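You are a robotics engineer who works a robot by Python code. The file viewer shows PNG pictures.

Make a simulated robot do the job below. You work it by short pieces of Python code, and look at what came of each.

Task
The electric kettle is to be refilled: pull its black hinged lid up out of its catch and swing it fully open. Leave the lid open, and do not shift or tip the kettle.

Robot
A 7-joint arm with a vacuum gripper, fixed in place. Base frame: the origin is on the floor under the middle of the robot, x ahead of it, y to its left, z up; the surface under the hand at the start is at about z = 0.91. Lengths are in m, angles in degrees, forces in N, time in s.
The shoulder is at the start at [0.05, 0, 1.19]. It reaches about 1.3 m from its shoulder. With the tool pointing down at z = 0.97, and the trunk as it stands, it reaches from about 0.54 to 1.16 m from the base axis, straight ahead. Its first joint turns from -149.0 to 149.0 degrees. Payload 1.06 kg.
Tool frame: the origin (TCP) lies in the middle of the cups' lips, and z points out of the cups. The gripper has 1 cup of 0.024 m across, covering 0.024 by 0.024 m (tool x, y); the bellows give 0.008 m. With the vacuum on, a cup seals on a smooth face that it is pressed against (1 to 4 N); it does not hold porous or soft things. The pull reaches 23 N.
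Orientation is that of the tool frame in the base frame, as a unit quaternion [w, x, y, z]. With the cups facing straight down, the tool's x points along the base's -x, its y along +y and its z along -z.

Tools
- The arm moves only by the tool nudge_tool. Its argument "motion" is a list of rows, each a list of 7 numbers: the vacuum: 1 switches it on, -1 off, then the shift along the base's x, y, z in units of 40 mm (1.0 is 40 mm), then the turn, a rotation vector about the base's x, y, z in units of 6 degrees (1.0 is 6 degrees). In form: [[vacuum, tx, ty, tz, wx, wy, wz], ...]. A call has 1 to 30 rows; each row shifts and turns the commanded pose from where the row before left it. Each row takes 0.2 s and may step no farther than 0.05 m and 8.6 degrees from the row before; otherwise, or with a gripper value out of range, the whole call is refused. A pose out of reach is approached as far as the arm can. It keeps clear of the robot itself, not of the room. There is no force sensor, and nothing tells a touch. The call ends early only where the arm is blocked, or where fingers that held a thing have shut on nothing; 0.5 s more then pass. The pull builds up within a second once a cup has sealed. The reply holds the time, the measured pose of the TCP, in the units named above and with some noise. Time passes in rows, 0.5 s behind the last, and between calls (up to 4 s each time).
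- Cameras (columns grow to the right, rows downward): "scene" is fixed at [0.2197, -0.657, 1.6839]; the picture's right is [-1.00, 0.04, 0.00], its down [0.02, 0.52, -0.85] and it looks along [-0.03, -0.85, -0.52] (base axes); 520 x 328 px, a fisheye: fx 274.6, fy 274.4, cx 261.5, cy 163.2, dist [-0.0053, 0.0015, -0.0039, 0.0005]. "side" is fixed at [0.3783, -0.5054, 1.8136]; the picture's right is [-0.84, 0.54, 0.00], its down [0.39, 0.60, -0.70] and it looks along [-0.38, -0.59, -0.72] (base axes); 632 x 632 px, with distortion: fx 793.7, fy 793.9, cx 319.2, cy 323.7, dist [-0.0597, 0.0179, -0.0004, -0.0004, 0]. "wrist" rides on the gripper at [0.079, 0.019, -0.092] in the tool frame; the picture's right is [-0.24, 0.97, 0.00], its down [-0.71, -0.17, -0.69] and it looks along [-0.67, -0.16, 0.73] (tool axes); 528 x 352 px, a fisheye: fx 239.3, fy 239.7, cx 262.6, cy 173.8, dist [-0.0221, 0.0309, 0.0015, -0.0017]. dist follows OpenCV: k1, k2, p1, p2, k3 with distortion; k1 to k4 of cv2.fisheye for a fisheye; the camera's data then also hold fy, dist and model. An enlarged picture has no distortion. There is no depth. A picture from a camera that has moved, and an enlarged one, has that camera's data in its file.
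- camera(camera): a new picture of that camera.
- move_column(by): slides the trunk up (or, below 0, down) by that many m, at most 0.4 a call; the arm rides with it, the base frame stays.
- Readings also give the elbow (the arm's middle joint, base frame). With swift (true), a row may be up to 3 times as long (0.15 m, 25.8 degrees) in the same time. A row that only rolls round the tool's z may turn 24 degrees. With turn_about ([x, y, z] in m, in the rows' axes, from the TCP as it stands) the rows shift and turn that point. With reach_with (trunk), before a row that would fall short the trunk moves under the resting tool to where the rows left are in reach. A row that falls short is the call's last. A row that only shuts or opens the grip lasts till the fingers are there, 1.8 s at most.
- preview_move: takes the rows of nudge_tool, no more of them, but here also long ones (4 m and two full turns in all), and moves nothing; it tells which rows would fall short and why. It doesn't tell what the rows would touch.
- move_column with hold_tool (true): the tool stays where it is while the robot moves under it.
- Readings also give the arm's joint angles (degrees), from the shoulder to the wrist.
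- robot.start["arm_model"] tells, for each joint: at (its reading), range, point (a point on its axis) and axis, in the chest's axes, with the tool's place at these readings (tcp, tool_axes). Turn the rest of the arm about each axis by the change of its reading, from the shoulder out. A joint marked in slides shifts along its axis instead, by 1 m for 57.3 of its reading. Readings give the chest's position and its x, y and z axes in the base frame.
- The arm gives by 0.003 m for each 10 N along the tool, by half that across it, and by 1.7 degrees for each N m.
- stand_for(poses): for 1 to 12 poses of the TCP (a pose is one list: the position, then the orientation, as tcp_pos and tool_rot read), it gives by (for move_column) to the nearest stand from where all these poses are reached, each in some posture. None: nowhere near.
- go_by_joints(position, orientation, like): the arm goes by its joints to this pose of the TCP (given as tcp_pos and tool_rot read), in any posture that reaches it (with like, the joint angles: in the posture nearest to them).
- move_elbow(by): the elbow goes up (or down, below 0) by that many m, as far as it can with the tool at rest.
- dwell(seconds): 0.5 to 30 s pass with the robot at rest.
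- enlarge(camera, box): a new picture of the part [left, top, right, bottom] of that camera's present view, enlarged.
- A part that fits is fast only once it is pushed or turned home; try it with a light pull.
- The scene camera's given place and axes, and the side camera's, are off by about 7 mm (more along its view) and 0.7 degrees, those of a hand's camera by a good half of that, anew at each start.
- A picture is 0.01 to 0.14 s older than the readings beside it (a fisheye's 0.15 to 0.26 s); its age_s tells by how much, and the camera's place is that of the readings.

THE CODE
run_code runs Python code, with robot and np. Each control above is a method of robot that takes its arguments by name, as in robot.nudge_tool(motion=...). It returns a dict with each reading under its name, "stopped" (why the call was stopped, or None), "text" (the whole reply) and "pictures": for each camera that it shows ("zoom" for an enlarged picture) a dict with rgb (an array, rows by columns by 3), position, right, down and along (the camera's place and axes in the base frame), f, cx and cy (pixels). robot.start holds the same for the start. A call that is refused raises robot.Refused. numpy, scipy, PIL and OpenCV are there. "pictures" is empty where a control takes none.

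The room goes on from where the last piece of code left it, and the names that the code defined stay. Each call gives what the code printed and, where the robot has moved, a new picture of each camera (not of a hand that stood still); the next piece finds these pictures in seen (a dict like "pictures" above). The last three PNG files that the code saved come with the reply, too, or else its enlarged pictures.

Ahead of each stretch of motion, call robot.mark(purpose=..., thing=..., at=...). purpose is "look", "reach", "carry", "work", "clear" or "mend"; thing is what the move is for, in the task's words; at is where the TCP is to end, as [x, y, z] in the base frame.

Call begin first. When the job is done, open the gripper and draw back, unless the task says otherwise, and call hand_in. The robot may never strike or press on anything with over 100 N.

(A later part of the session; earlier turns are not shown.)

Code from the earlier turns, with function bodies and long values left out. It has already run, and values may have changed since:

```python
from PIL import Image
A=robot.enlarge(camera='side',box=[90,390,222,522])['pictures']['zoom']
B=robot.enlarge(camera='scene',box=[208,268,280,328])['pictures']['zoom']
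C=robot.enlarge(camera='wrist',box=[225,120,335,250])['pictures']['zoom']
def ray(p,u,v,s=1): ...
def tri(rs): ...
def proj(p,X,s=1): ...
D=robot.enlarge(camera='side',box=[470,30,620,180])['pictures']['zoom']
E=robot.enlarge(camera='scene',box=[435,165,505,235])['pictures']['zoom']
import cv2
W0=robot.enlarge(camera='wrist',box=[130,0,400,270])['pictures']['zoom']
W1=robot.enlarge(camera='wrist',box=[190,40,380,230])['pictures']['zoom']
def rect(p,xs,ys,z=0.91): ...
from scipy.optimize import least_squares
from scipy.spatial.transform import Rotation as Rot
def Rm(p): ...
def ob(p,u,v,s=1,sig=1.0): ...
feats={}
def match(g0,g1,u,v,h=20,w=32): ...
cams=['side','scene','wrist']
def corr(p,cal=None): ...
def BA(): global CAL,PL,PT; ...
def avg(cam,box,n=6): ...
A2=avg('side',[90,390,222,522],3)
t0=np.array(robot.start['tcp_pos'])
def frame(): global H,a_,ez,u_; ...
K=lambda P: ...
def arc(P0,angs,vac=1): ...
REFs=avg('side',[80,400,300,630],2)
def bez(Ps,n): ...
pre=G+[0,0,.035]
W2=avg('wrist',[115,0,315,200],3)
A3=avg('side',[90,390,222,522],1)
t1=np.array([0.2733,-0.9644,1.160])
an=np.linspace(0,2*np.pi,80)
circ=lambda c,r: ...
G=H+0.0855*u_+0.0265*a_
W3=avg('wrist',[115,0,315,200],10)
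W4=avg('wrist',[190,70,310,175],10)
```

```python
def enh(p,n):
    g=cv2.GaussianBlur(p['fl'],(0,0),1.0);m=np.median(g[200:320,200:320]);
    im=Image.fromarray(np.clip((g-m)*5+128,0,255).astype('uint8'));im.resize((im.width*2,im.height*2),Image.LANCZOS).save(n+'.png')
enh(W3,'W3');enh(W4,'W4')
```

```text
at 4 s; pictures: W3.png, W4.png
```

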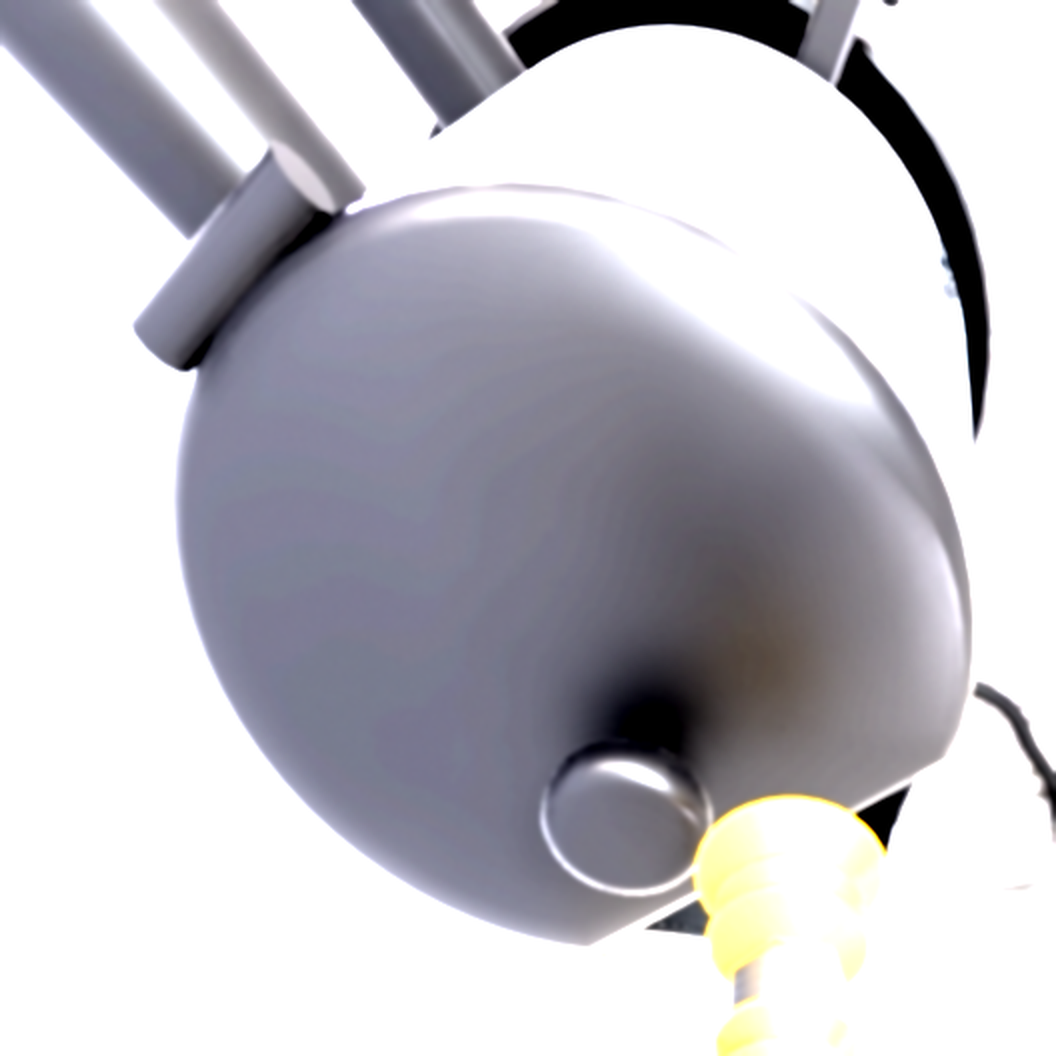

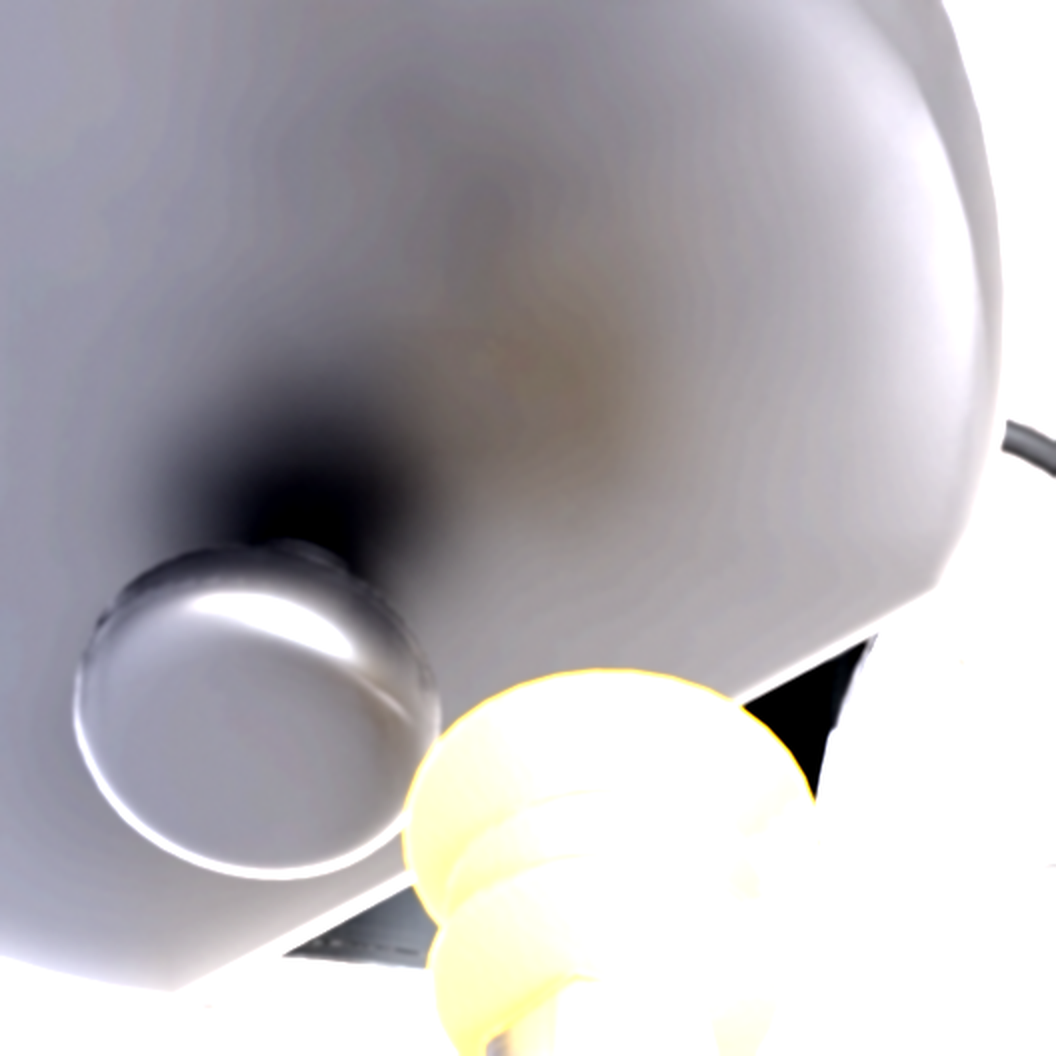

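```python
f=cv2.GaussianBlur(W4['fl'],(0,0),8);y=(f[...,0]+f[...,1])/2-f[...,2];y[290:]=-99
v,u=np.unravel_index(y.argmax(),y.shape);m=y>y.max()-1.2;vv,uu=np.nonzero(m);u,v=uu.mean(),vv.mean();print(u,v)
o,d=ray(corr(W4),u,v)
for z in(1.126,1.130,1.133):
    P=o+d*(z-o[2])/d[2]
    for dz in(0,.004):
        w=PT['tcp1']+[0,0,dz]-P;w/=np.linalg.norm(w);n=w-d;n/=np.linalg.norm(n)
        print(z,dz,K(P),np.degrees([n@u_,n@a_]))
# straight edge: plane through each camera, in the (u,z) section
for p,l in((A,[(140,711),(300,835),(455,950),(570,1040)]),(B,[(222,420),(262,570),(290,680),(320,785)]),(W2,[(610,940),(690,897),(860,808),(935,767)])):
    out=[]
    for uv in l:
        o,d=ray(corr(p),*uv,2);P=o+d*(1.125-o[2])/d[2];out.append(K(P)[:2])
    print(np.array(out).T,'du/dz',(d@u_)/d[2])
```

```text
282.3099921321794 192.32926829268294
1.126 0 [ 0.0735  0.0242 -0.0006] [0.7248 5.4517]
1.126 0.004 [ 0.0735  0.0242 -0.0006] [-0.3283  5.7013]
1.13 0 [0.072  0.0255 0.0034] [3.1798 4.1277]
1.13 0.004 [0.072  0.0255 0.0034] [1.7981 4.5277]
1.133 0 [0.0709 0.0264 0.0064] [5.2949 2.9758]
1.133 0.004 [0.0709 0.0264 0.0064] [3.6221 3.5131]
[[ 0.1038  0.104   0.1038  0.104 ]
 [-0.032  -0.0067  0.0166  0.034 ]] du/dz 0.3356682423095016
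[[ 0.1039  0.1038  0.104   0.1037]
 [-0.0276 -0.0006  0.0178  0.0347]] du/dz 0.06362072362530127
[[ 0.1038  0.1036  0.1038  0.1036]
 [-0.0352 -0.0151  0.022   0.0366]] du/dz -0.6085066810283011
at 4 s; pictures: none, as the robot has not moved
```

```python
nrm=ez+np.tan(np.radians(5))*u_+np.tan(np.radians(4))*a_;nrm/=np.linalg.norm(nrm)
lean=np.cross(ez,nrm);lean=lean/np.linalg.norm(lean)*np.degrees(np.arccos(nrm[2]))
Gs=H+0.081*u_+0.028*a_;Gs[2]=1.1305;Gp=Gs-0.004*nrm
way=[t1]+[Gs+nrm*h for h in(.026,.018,.010,.004,0,-.0025,-.004)]
way[1]=(way[1]*0.6+np.r_[t1[:2],way[1][2]]*0.4)
fr=np.diff([0,.2,.55,.85,1,1,1,1]);vac=[-1,-1,-1,-1,1,1,1]
rows=[[v,*map(float,d/.04),*map(float,lean*f_/6)] for v,d,f_ in zip(vac,np.diff(way,axis=0),fr)]+[[1,0,0,0,0,0,0]]*2
robot.mark(purpose='reach',thing='kettle lid',at=[float(x) for x in Gp])
r=robot.nudge_tool(motion=rows);print(Gp,r['text'])
def show(*items):
    out=[]
    for i,(cam,box) in enumerate(items):
        p=avg(cam,box,1);out.append(p)
        im=Image.fromarray(((p['fl']/255.)**.65*255).astype('uint8'));im.resize((im.width*2,im.height*2),Image.LANCZOS).save(f'v{i}.png')
    return out
V=show(('wrist',[115,20,355,260]),('side',[90,390,222,522]))
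```

```text
[ 0.2653 -0.9601  1.1265] clock: 5.6
tcp_pos: [0.2656, -0.9595, 1.129]
tool_rot: [-0.027, 0.0, 0.998, -0.05]
joint angles: [76.5, 97.6, 14.2, 14.2, -4.4, -92.8, -76.9]
elbow: [0.2536, -0.8445, 1.3057]
joints allow a turn about the tool's z of: [250.0, -90.0]
trunk travel left (down, up): [-0.685, 0.025]
chest position: [-0.0005, 0.0001, 1.1902]
chest axes: [[1.0, -0.0001, 0.0002], [0.0001, 1.0, -0.0004], [-0.0002, 0.0004, 1.0]]
at 6 s; pictures: scene, wrist, side, v0.png, v1.png
```

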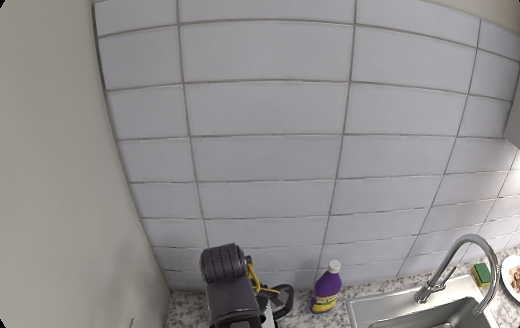

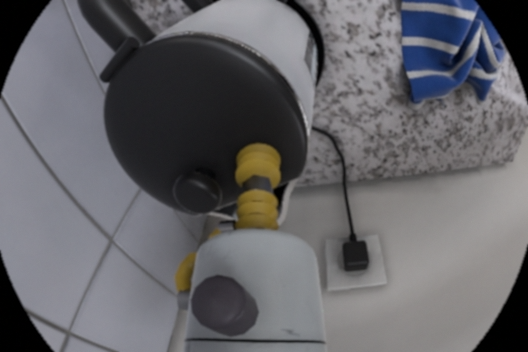

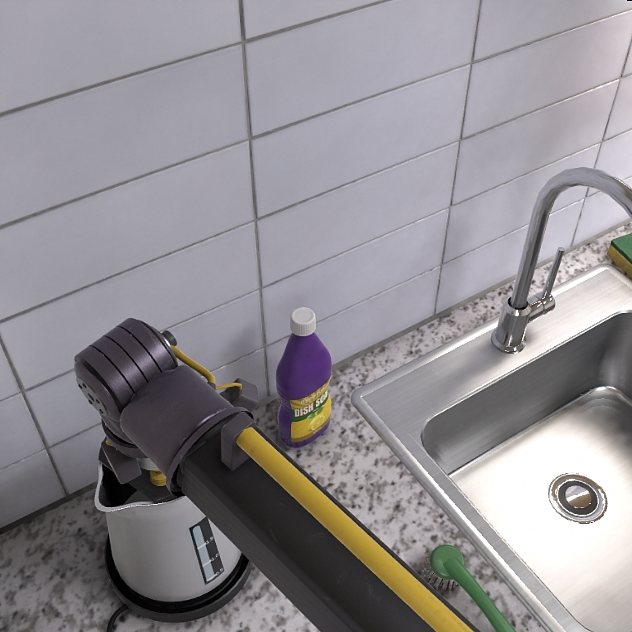

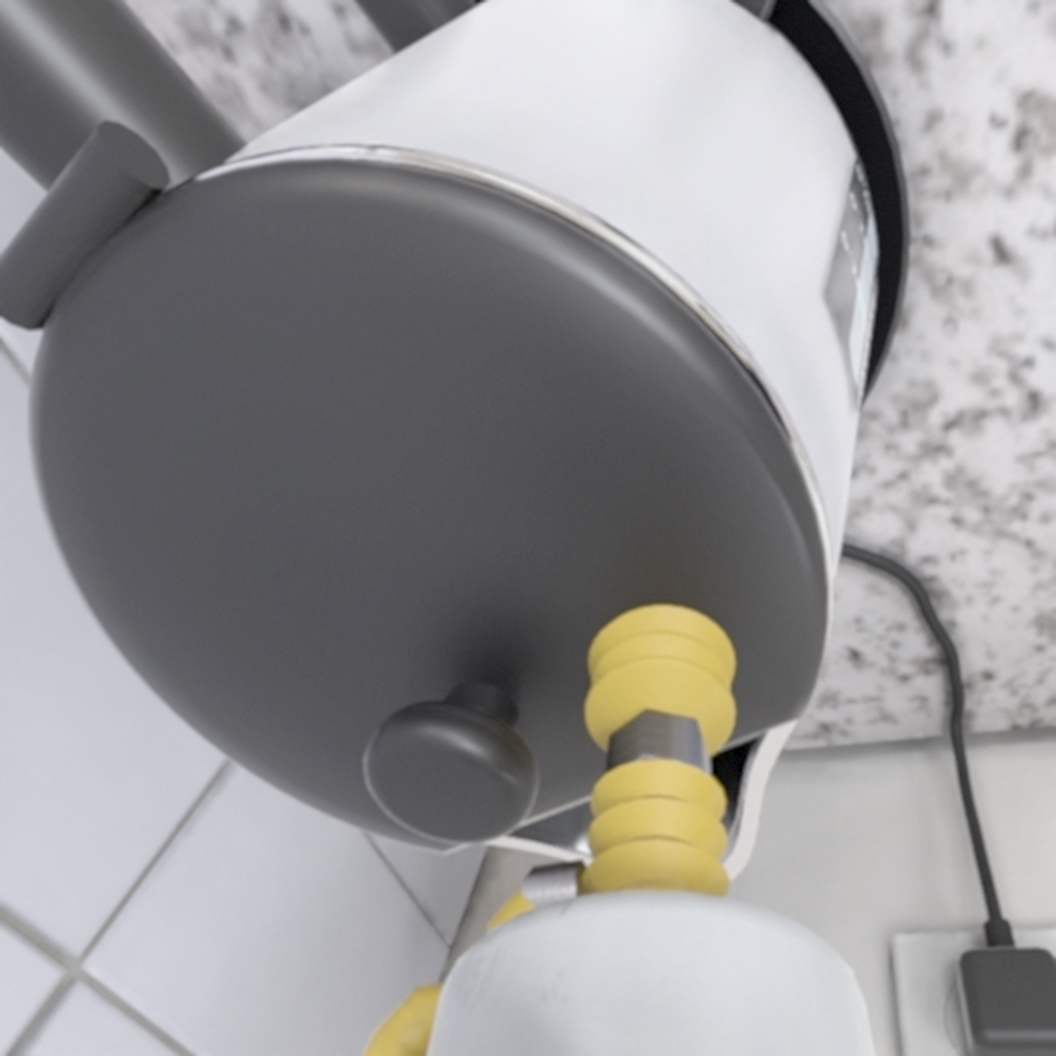

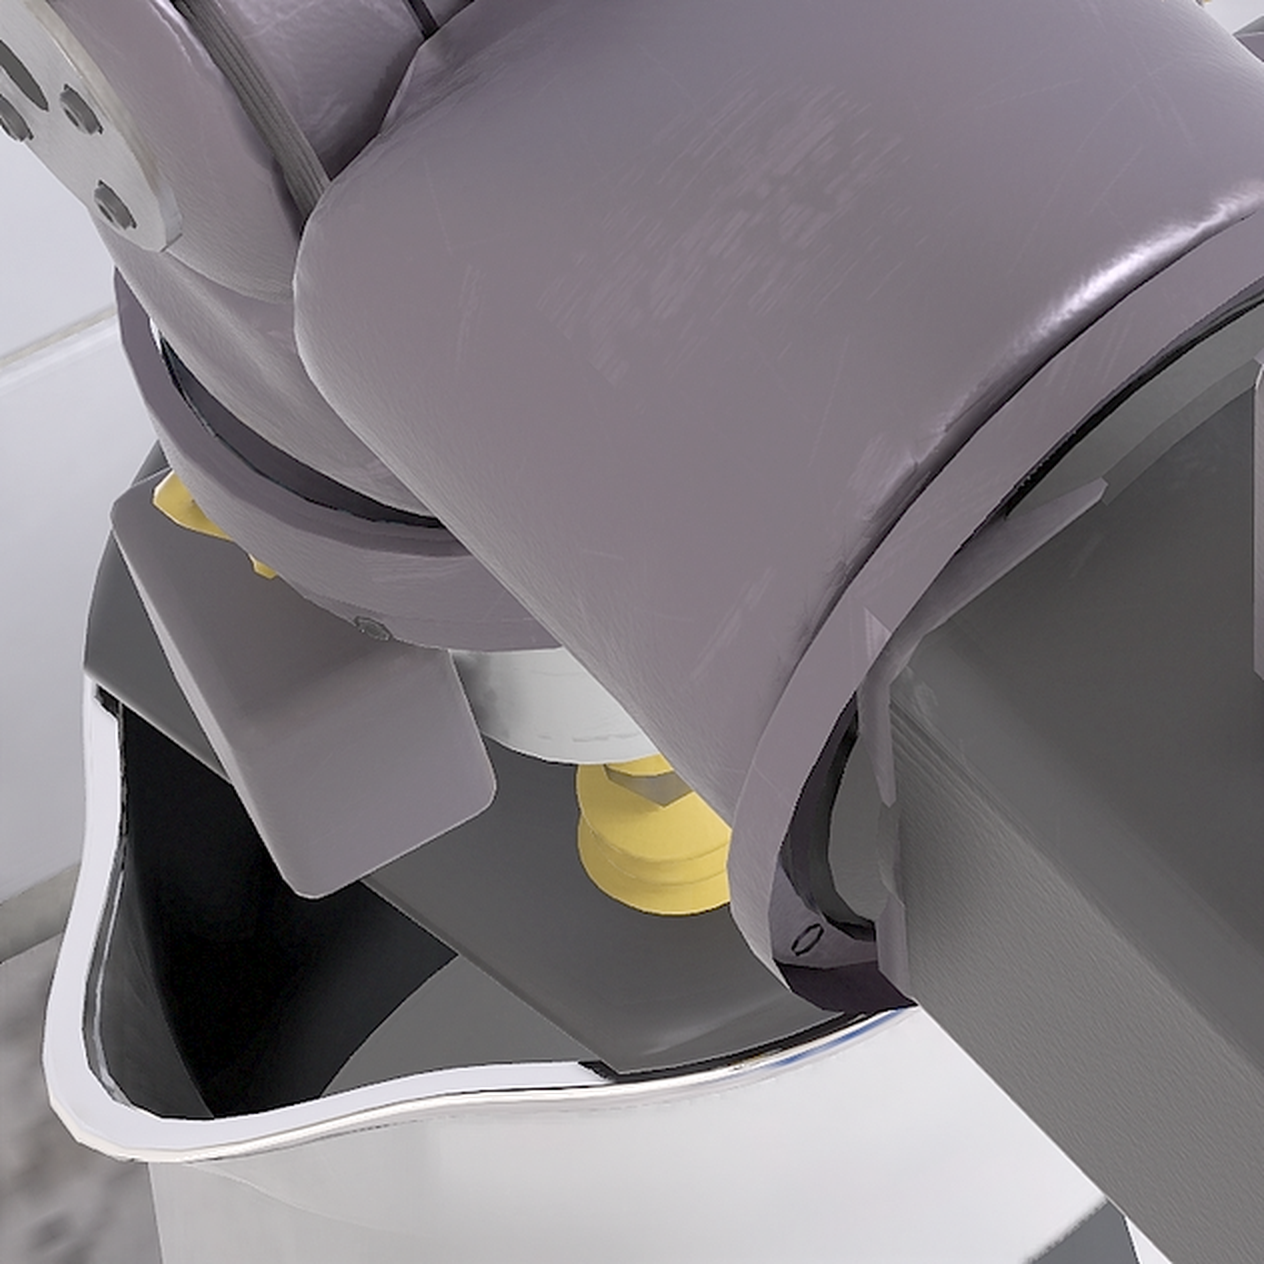

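```python
W5=V[0]
for k,uv,s in(('hnear',(137,156),2.5),('cfar',(447,850),2.5),('cnear',(797,718),2.5)):
    print(k,proj(corr(W5),PT[k],2),uv)
Rt=Rot.from_quat([*r['tool_rot'][1:],r['tool_rot'][0]])
off=Rot.from_quat([0,1,-0.001,0]).inv().apply(robot.start['pictures']['wrist']['position']-t0)
tm=W5['position']-Rt.apply(off);print('tcp via camera',tm)
P0=np.array([0.2655,-0.9598,1.1295])
Parc=lambda t:H+Rot.from_rotvec(-a_*np.radians(t)).apply(P0-H)
def kshift():
    p=avg('side',[80,400,300,630],1);g0,g1=[cv2.GaussianBlur(cv2.cvtColor(q['rgb'],cv2.COLOR_RGB2GRAY).astype('float32'),(0,0),1) for q in(REFs,p)]
    out={}
    for n,(u,v) in dict(spout=(80,288),foot=(200,535),gauge=(345,365)).items():
        m=match(g0,g1,u,v,h=24,w=30);out[n]=None if m is None else np.round((np.array(m)-[u,v])*0.37,1).tolist()
    return out
rows=[[1,*map(float,(P0-Gp)/.04),0,0,0]]+arc(P0,[0,1.2,2.4,3.6,5,6.5,8,10,12])
robot.mark(purpose='work',thing='kettle lid',at=[float(x) for x in Parc(85)])
r=robot.nudge_tool(motion=rows);print(Parc(12),r['text']);print('kettle shift mm',kshift())
V=show(('wrist',[115,20,355,260]),('side',[80,380,230,530]))
```

```text
hnear [147.4332 144.0856] (137, 156)
cfar [451.6781 832.722 ] (447, 850)
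cnear [803.9758 694.4786] (797, 718)
tcp via camera [ 0.2655 -0.9599  1.1305]
[ 0.2633 -0.9606  1.1463] clock: 7.7
tcp_pos: [0.2634, -0.9611, 1.1451]
tool_rot: [0.072, 0.004, 0.997, -0.01]
joint angles: [79.0, 98.6, 14.5, 14.5, 7.8, -95.7, -77.6]
elbow: [0.2133, -0.8611, 1.3216]
joints allow a turn about the tool's z of: [250.0, -90.0]
trunk travel left (down, up): [-0.685, 0.025]
chest position: [-0.0004, -0.0006, 1.1906]
chest axes: [[1.0, -0.0003, 0.0003], [0.0003, 1.0, 0.0002], [-0.0003, -0.0002, 1.0]]
kettle shift mm {'spout': [-0.2, 0.2], 'foot': [0.1, -0.0], 'gauge': [-0.0, 0.1]}
at 8 s; pictures: scene, wrist, side, v0.png, v1.png
```

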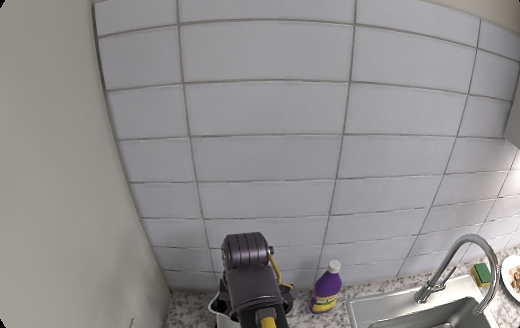

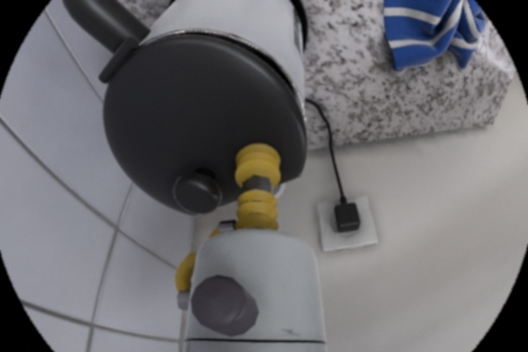

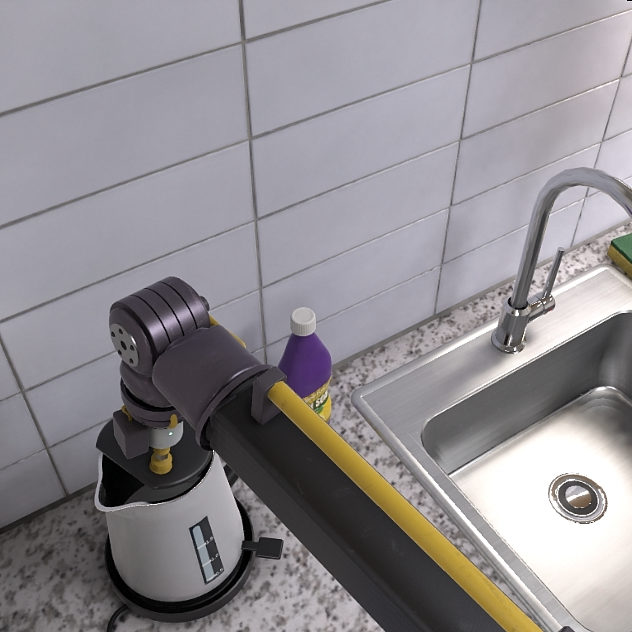

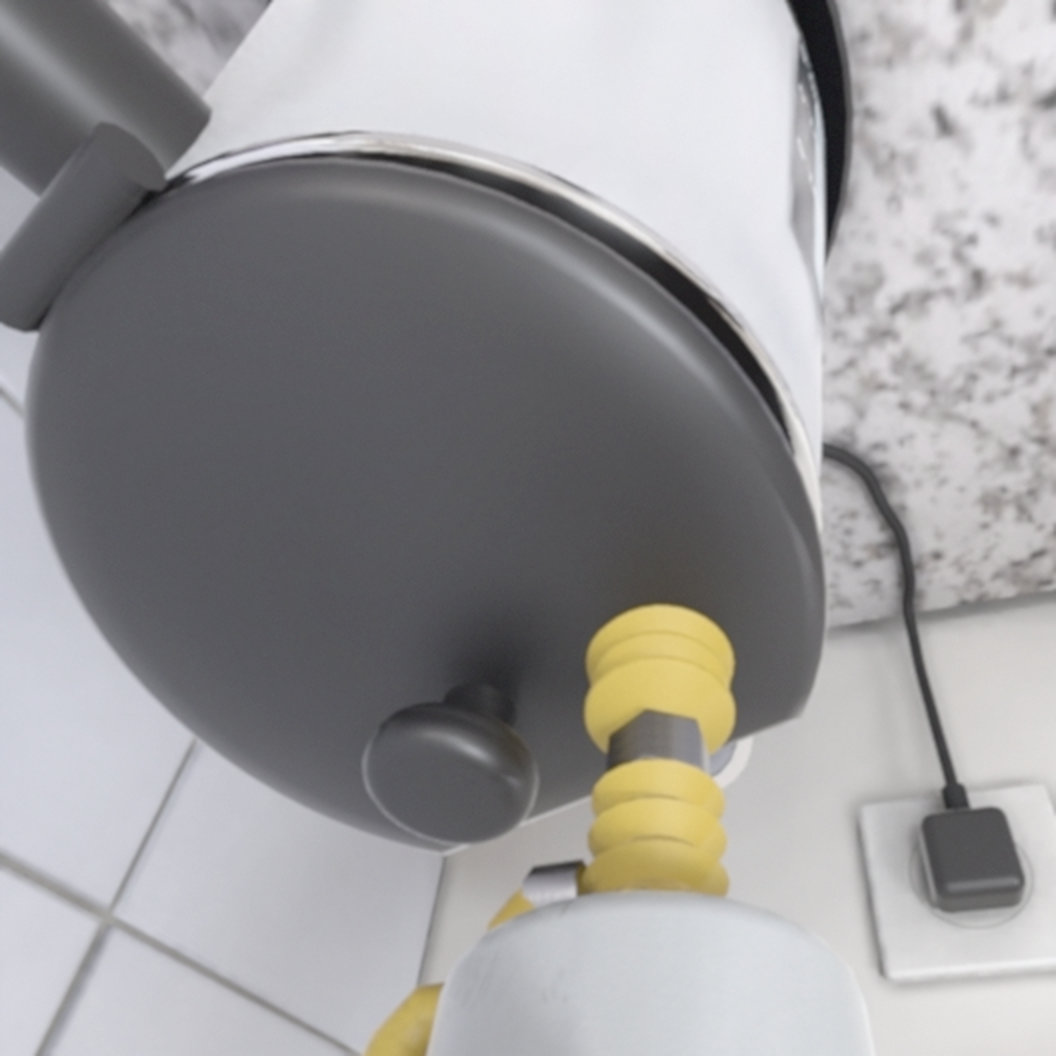

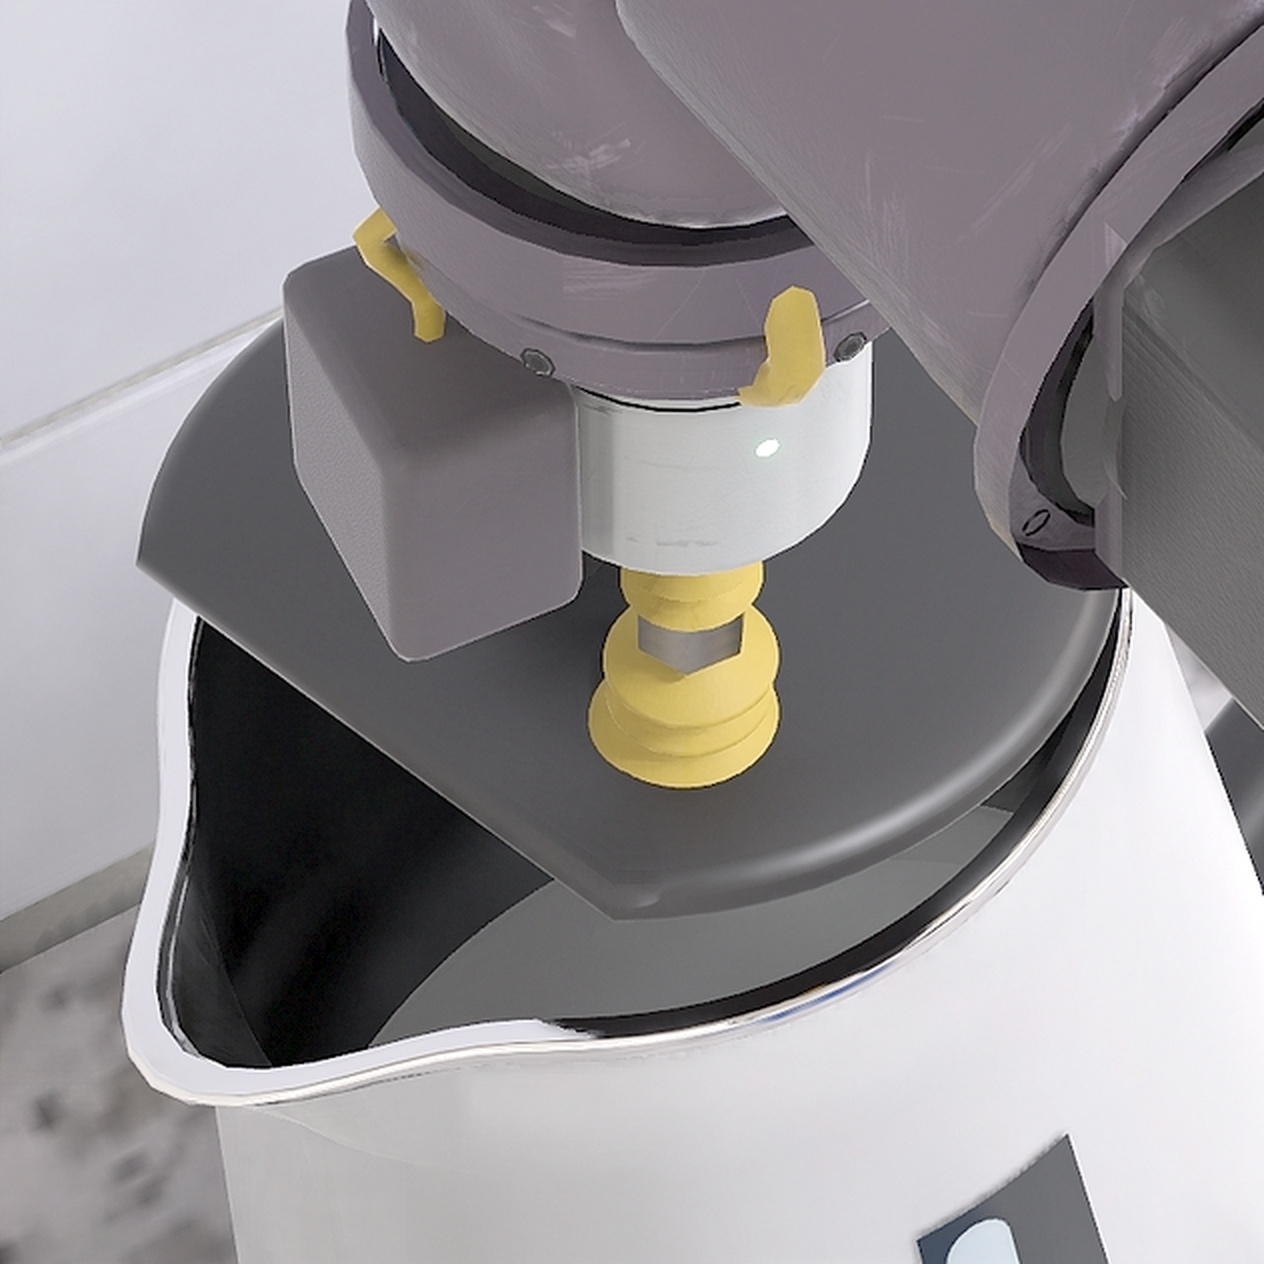

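```python
W6,A6=V
A5=dict(A3) # same view as the side enlargement at contact
def yedge(p,cen,s,angs,rr):
    f=p['rgb'].astype('float32');y=(f[...,0]+f[...,1])/2-f[...,2];lum=f.mean(2);out=[]
    from scipy.ndimage import map_coordinates as mc
    c=(np.array(cen)+.5)/s-.5
    for t in np.radians(angs):
        R_=np.linspace(rr[0]/s,rr[1]/s,200);pp=c+np.outer(R_,[np.cos(t),np.sin(t)])
        v=mc(y,[pp[:,1],pp[:,0]],order=1);i=np.nonzero(v>(np.median(v[:30])+np.median(v[-20:]))/2)[0][-1];out.append(pp[i])
    return np.array(out)
lips=[(0,C,yedge(C,(351,287),2,np.arange(165,376,15),(110,230)),1.5),(1,W2,yedge(W2,(791,872),2,np.arange(165,376,15),(50,115)),1.5),
      (1,A3,yedge(A3,(551,677),2,np.arange(-30,181,15),(70,145)),1),(0,D,yedge(D,(268.5,510),1,np.arange(0,181,15),(20,70)),1)]
R0=Rot.from_quat([0,1,-0.001,0]);R2=Rot.from_rotvec(np.radians(lean))*R0;R3=Rot.from_rotvec(-a_*np.radians(12))*R2
ST=[(t0,R0,.0008),(pre,R0,.0008),(np.array([.2654,-.96,1.1285]),R2,.0015),(Parc(12),R3,.0015)]
Rw=Rm(dict(right=np.array([-.2345,.9722,0]),down=np.array([-.7076,-.1707,-.6858]),along=np.array([-.6666,-.1608,.7278])));pw=np.array([.079,.019,-.092])
stn={id(C):0,id(W0):0,id(W1):0,id(W2):1,id(W5):2,id(W6):3}
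F2={k:(list(o),kd) for k,(o,kd) in feats.items() if k not in('tcp0','tcp1','led','screw')}
for k,uv,s in(('hnear',(137,156),1.5),('cfar',(447,850),2),('cnear',(797,718),2),('t02',(72,966),1.5),('knob',(449,787),3)):F2[k][0].append(ob(W5,*uv,2,s))
for k,uv,s in(('hnear',(134,157),1.5),('t02',(107,917),1.5)):F2[k][0].append(ob(W6,*uv,2,s))
toolf={'led':[(0,ob(D,408,248)),(0,ob(E,333,238)),(1,ob(A3,513,374,2)),(3,ob(A6,767,447,2))],
       'screw':[(0,ob(D,345,156)),(0,ob(E,304,174)),(1,ob(A3,197,308,2)),(2,ob(A5,373,628,2)),(3,ob(A6,538,362,2))]}
names=list(F2);pics={id(p):p for n in names for p,_,_,_ in F2[n][0]};pics.update({id(p):p for p in(A3,A5,A6,D,E,C)})
def unpack(x):
    cal={c:x[6*i:6*i+6] for i,c in enumerate(cams)};d=x[21:45].reshape(4,6)
    T=[(s[0]+e[:3],Rot.from_rotvec(e[3:])*s[1]) for s,e in zip(ST,d)]
    return cal,x[18:21],d,T,x[45],x[46:52].reshape(2,3),dict(zip(names,x[52:].reshape(-1,3)))
def res2(x,vb=False):
    cal,pl,d,T,rc,tf,P=unpack(x);cp={};r=[]
    for i,p in pics.items():
        q=dict(p)
        if p['cam']=='wrist':
            t,R=T[stn[i]];q['position']=t+R.apply(pw);q['right'],q['down'],q['along']=(R.as_matrix()@Rw).T
        cp[i]=corr(q,cal)
    for c in cams:r+=list(cal[c]/((.65 if c=='wrist' else 1)*np.array([.005,.005,.009,.009,.009,.009])))
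    for s,e in zip(ST,d):r+=list(e[:3]/s[2])+list(e[3:]/.004)
    r.append((pl[0]-.91)/.004)
    for n in names:
        o,kind=F2[n];n0=len(r)
        for p,u,v,s in o:r+=list((proj(cp[id(p)],P[n])-[u,v])/s)
        if kind=='counter':r.append((P[n][2]-pl[0])/.0003)
        if kind=='wall':r.append((P[n][1]-pl[1]-pl[2]*P[n][0])/.0005)
        if vb and(kind is None or np.abs(r[n0:]).max()>2):print(n,P[n],np.round(r[n0:],1))
    for X,(n,o) in zip(tf,toolf.items()):
        n0=len(r)
        for k,(p,u,v,s) in o:r+=list((proj(cp[id(p)],T[k][0]+T[k][1].apply(X))-[u,v])/s)
        if vb:print(n,X,np.round(r[n0:],1))
    r+=list((proj(cp[id(E)],T[0][0])-[183.5,346])/1.5)
    for k,p,e,s in lips:
        q=cp[id(p)];t,R=T[k];n0=len(r)
        dd=R.inv().apply(q['along']+np.outer((e[:,0]-q['cx'])/q['f'],q['right'])+np.outer((e[:,1]-q['cy'])/q['f'],q['down']));o=R.inv().apply(q['position']-t)
        l=-o[2]/dd[:,2];r+=list((np.linalg.norm((o+dd*l[:,None])[:,:2],axis=1)-rc)*q['f']/l/s)
        if vb:print('lip',np.round(r[n0:],1))
    r.append((P['cfar'][2]-P['cnear'][2])/.0005);r.append((P['hfar'][2]-P['hnear'][2])/.0005)
    return np.array(r)
x0=np.r_[np.ravel([CAL[c] for c in cams]),PL,np.zeros(24),.0125,R0.inv().apply(PT['led']-t0),R0.inv().apply(PT['screw']-t0),np.ravel([PT[n] for n in names])]
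s=least_squares(res2,x0,x_scale=.01);res2(s.x,True);cal2,pl2,d2,T2,rc,tf,P2=unpack(s.x)
print(cal2,pl2,rc,s.cost);print(d2)
H2=(P2['hfar']+P2['hnear'])/2;a2=P2['cnear']-P2['cfar'];a2/=np.linalg.norm(a2);print('H',H,H2,a_,a2)
for k in(2,3):
    ht=T2[k][1].inv().apply(H2-T2[k][0]);print(k,ht,'Heff-H (u,a,z)',K(Parc(12)+R3.apply(ht)))
```

```text
knob [ 0.2683 -0.9884  1.1515] [ 0.6  0.7 -0.1  0.9 -1.5  0.7 -0.7  0.7]
hfar [ 0.2035 -1.0265  1.1261] [ 1.1  1.3 -0.1  0.1 -0.9  0.8]
hnear [ 0.1939 -1.0004  1.1261] [ 0.4  0.6 -0.4  0.5 -1.4 -0.8  0.5  0.3  0.4  0.6]
cfar [ 0.3098 -1.0163  1.1257] [ 0.7  0.4 -0.4  0.6 -1.   1.3  0.  -0.8]
cnear [ 0.2828 -0.9409  1.1257] [ 0.7 -0.1 -0.6 -1.1  0.3 -0.8  0.   1.3  0.9 -1.7]
cap [ 0.0288 -1.0704  1.1347] [ 0.   0.2  0.1  0.2 -0.3  0.3]
led [ 0.0003  0.0193 -0.0751] [-0.4  0.2  0.5 -0.8  0.4 -0.7 -0.5  1.1]
screw [-0.0251  0.0182 -0.1027] [-0.4 -0.6 -0.2 -0.1  0.5  0.8  0.   0.3  0.1 -0.6]
lip [ 0.9  0.6  0.2 -0.3 -0.3 -0.4 -0.5 -0.4 -0.3 -0.4  0.3  0.1  0.1 -0.3  0.2]
lip [-0.2  0.3  0.4  0.4  0.5  0.4  0.5  0.5  0.4  0.4  0.4  0.5  0.3 -0.3 -0. ]
lip [-0.5 -0.4 -0.3  0.2  0.5  0.4  0.6  0.3  0.3  0.2  0.1 -0.  -0.4 -0.7 -0.4]
lip [-0.1 -0.6 -0.4 -0.3 -0.2 -0.3  0.   0.3 -0.  -0.2 -0.1  0.4 -0.4]
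{'side': array([ 0.0017, -0.0002,  0.0098, -0.0065,  0.0047, -0.0015]), 'scene': array([-0.0042, -0.0024,  0.012 , -0.0023, -0.0066, -0.003 ]), 'wrist': array([ 0.0023,  0.005 ,  0.0046,  0.003 , -0.0015, -0.002 ])} [ 0.9099 -1.1452  0.0013] 0.012528969061954848 42.531369663044345
[[-0.0003  0.0002 -0.0002  0.0008 -0.0012  0.0001]
 [ 0.0005 -0.0005  0.0007 -0.0058  0.0074 -0.001 ]
 [-0.0005  0.0008  0.0002 -0.0025 -0.0035  0.0008]
 [-0.0004  0.0005 -0.0016  0.0056  0.0001  0.0013]]
H [ 0.1986 -1.0133  1.1266] [ 0.1987 -1.0134  1.1261] [-0.3353  0.9421  0.    ] [-0.3366  0.9417 -0.0004]
2 [ 0.0659 -0.0535  0.0116] Heff-H (u,a,z) [ 0.0002 -0.0009  0.0004]
3 [ 0.0658 -0.0535  0.0106] Heff-H (u,a,z) [ 0.0002 -0.0008  0.0014]
at 8 s; pictures: none, as the robot has not moved
```

```python
angs=[12,14,17.5,22,27,32,37,42,47,52,57,61.5,65.5,68.5,70]
r=robot.nudge_tool(motion=arc(P0,angs));print(Parc(70),r['text']);print('kettle shift mm',kshift())
V=show(('wrist',[115,20,355,260]),('side',[80,280,380,580]),('scene',[200,215,370,328]))
```

```text
[ 0.2128 -0.9786  1.2036] clock: 10.8
tcp_pos: [0.2122, -0.9781, 1.2018]
tool_rot: [0.516, 0.022, 0.843, 0.152]
joint angles: [90.4, 95.2, 15.7, 15.7, 65.5, -106.2, -73.9]
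elbow: [0.0434, -0.9225, 1.2735]
joints allow a turn about the tool's z of: [40.0, -90.0]
trunk travel left (down, up): [-0.685, 0.025]
chest position: [-0.0003, -0.0007, 1.1906]
chest axes: [[1.0, 0.0002, 0.0002], [-0.0002, 1.0, 0.0003], [-0.0002, -0.0003, 1.0]]
kettle shift mm {'spout': [-0.4, 0.2], 'foot': [-0.2, -0.1], 'gauge': [-0.3, 0.1]}
at 11 s; pictures: scene, wrist, side, v0.png, v1.png, v2.png
```

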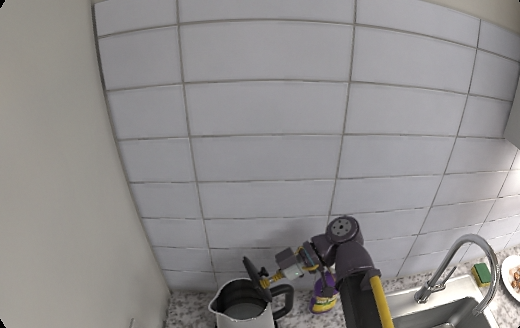

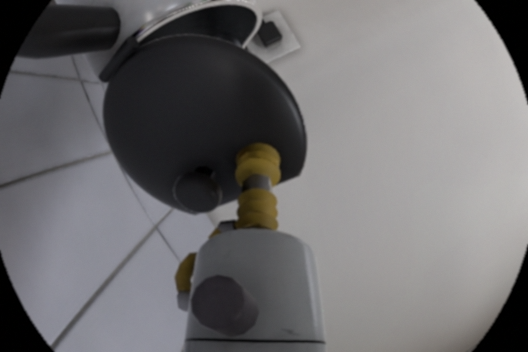

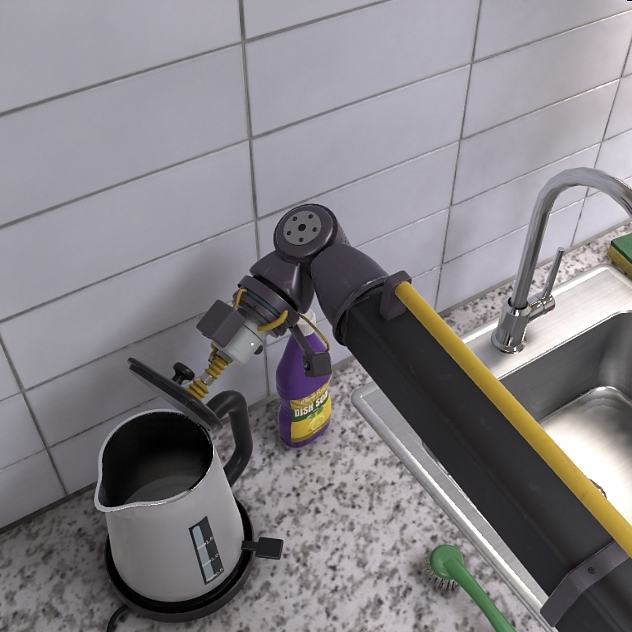

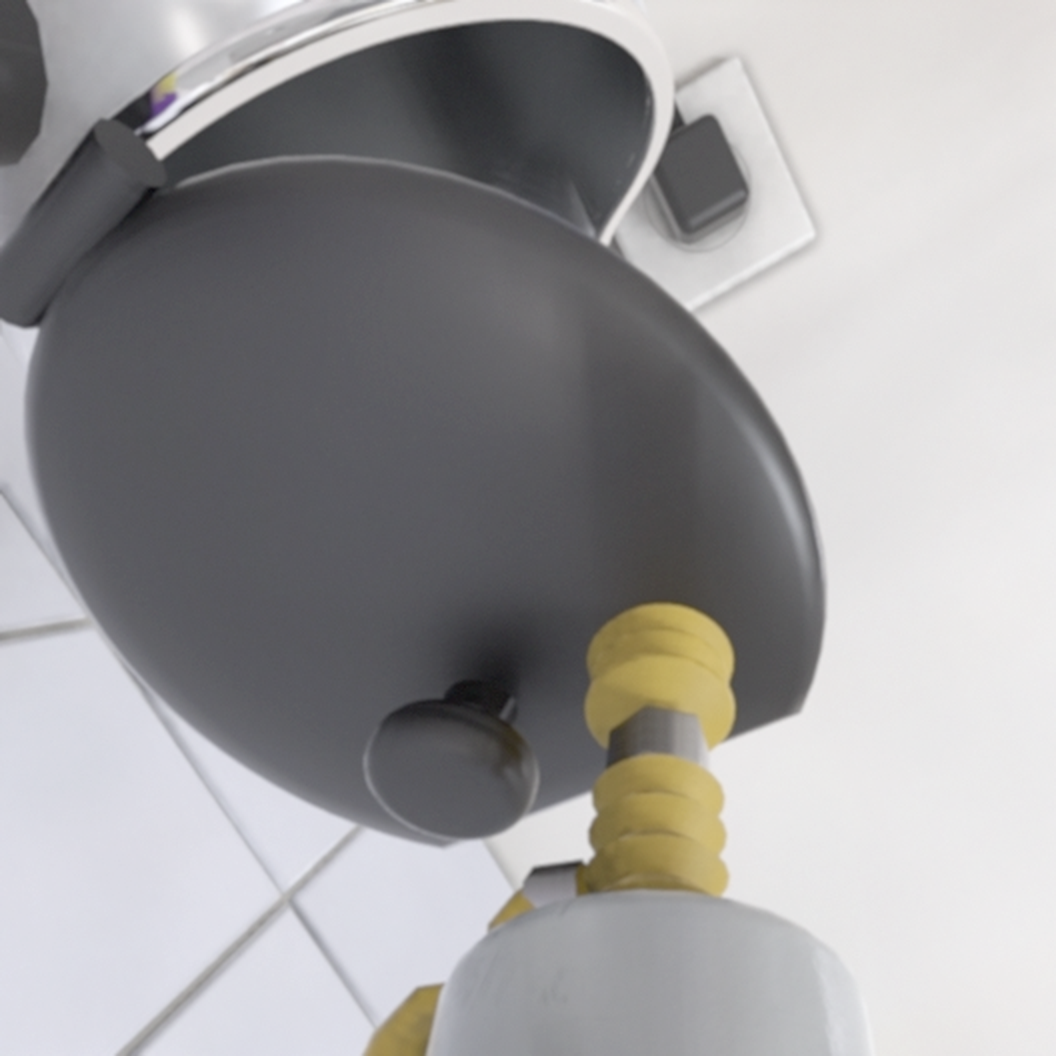

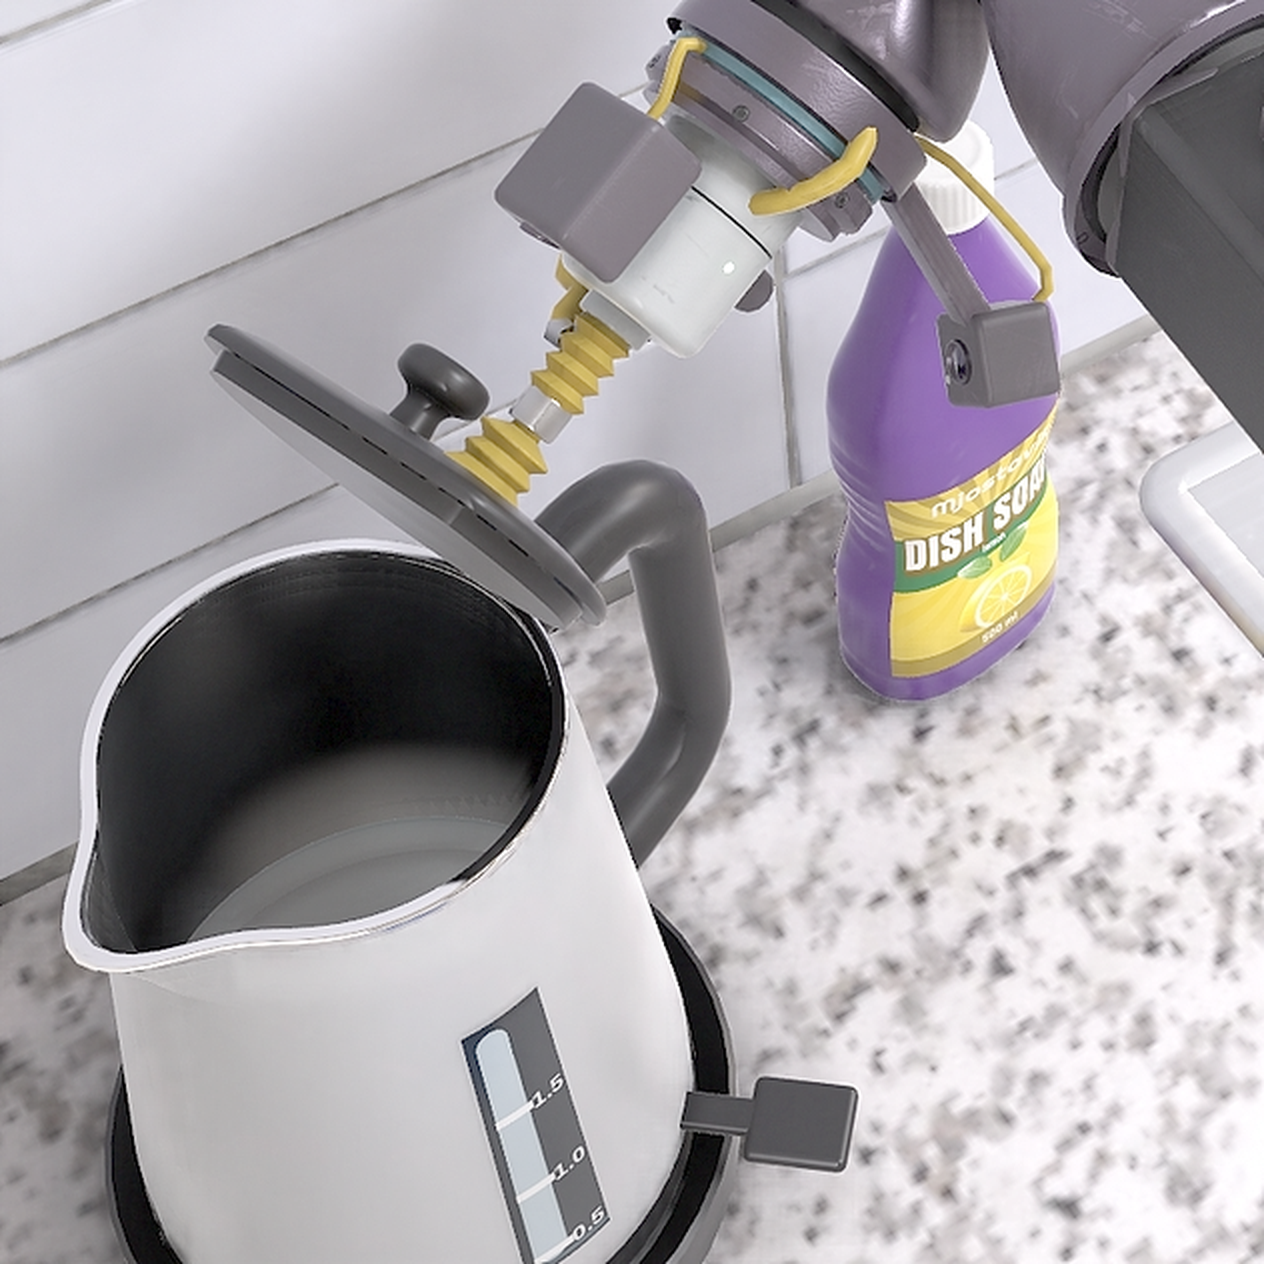

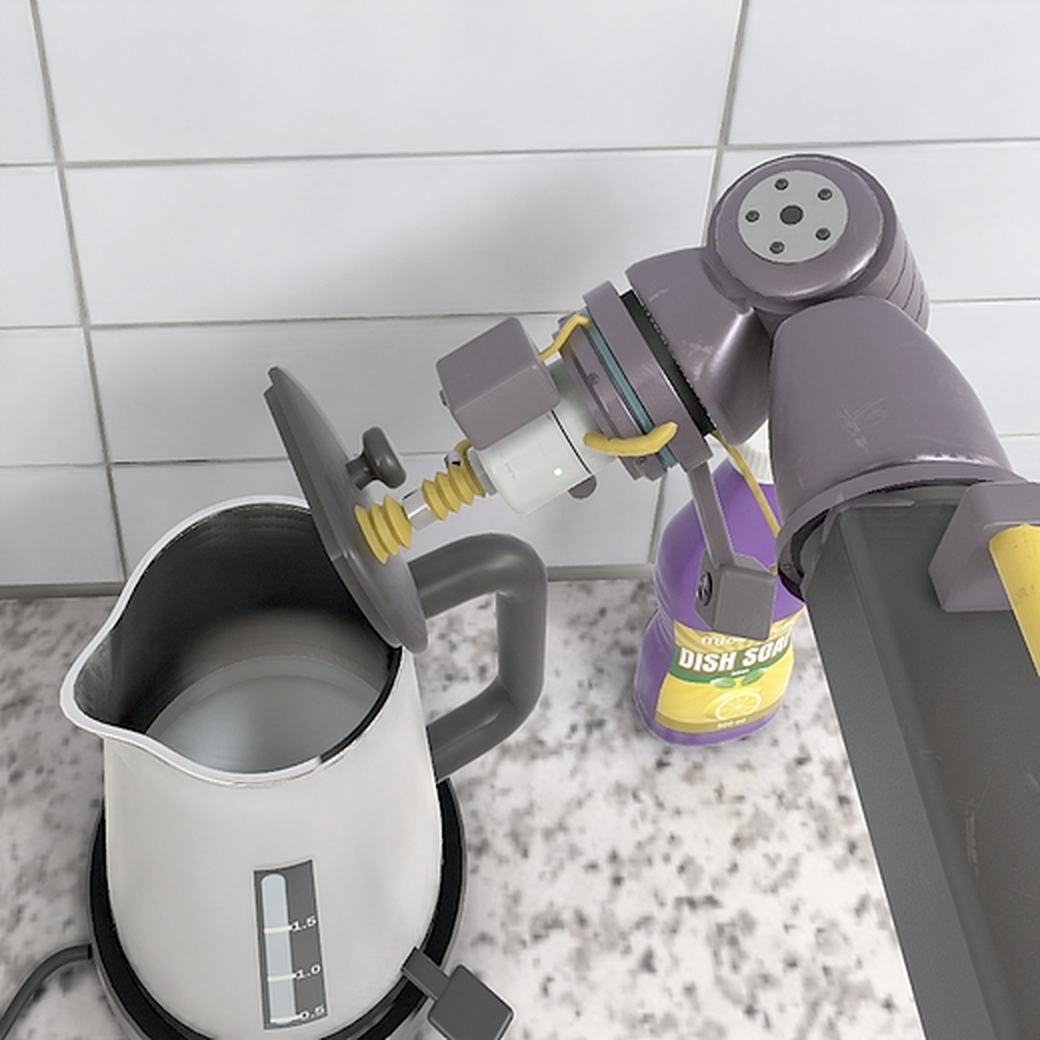

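```python
th=70
while th<98:
    r=robot.nudge_tool(motion=arc(P0,[th,th+2,th+4]));th+=4
    k=kshift();print(th,np.array(r['tcp_pos'])-Parc(th),r['joint angles'],r['stopped'],k)
    if r['stopped'] or any(v is None or np.hypot(*v)>0.9 for v in k.values()):break
V=show(('wrist',[115,20,355,260]),('side',[80,280,380,580]),('scene',[200,215,370,328]))
```

```text
74 [-0.0008  0.0003 -0.0021] [90.9, 94.6, 15.8, 15.8, 69.5, -106.6, -73.2] None {'spout': [-0.2, 0.1], 'foot': [-0.3, -0.0], 'gauge': [-0.1, 0.2]}
78 [-0.0004  0.0009 -0.0021] [91.4, 93.9, 15.9, 15.9, 73.4, -107.4, -72.6] None {'spout': [0.0, 0.2], 'foot': [-0.3, -0.0], 'gauge': [-0.1, 0.2]}
82 [-0.     -0.001  -0.0017] [91.9, 93.2, 15.9, 15.9, 77.5, -107.6, -71.8] None {'spout': [-0.1, 0.2], 'foot': [-0.3, -0.0], 'gauge': [-0.1, 0.2]}
86 [ 0.0017  0.0001 -0.0021] [92.3, 92.6, 16.0, 16.0, 80.9, -107.8, -71.2] None {'spout': [1.1, -1.3], 'foot': [-0.3, -0.4], 'gauge': [0.6, -0.6]}
at 14 s; pictures: scene, wrist, side, v0.png, v1.png, v2.png
```

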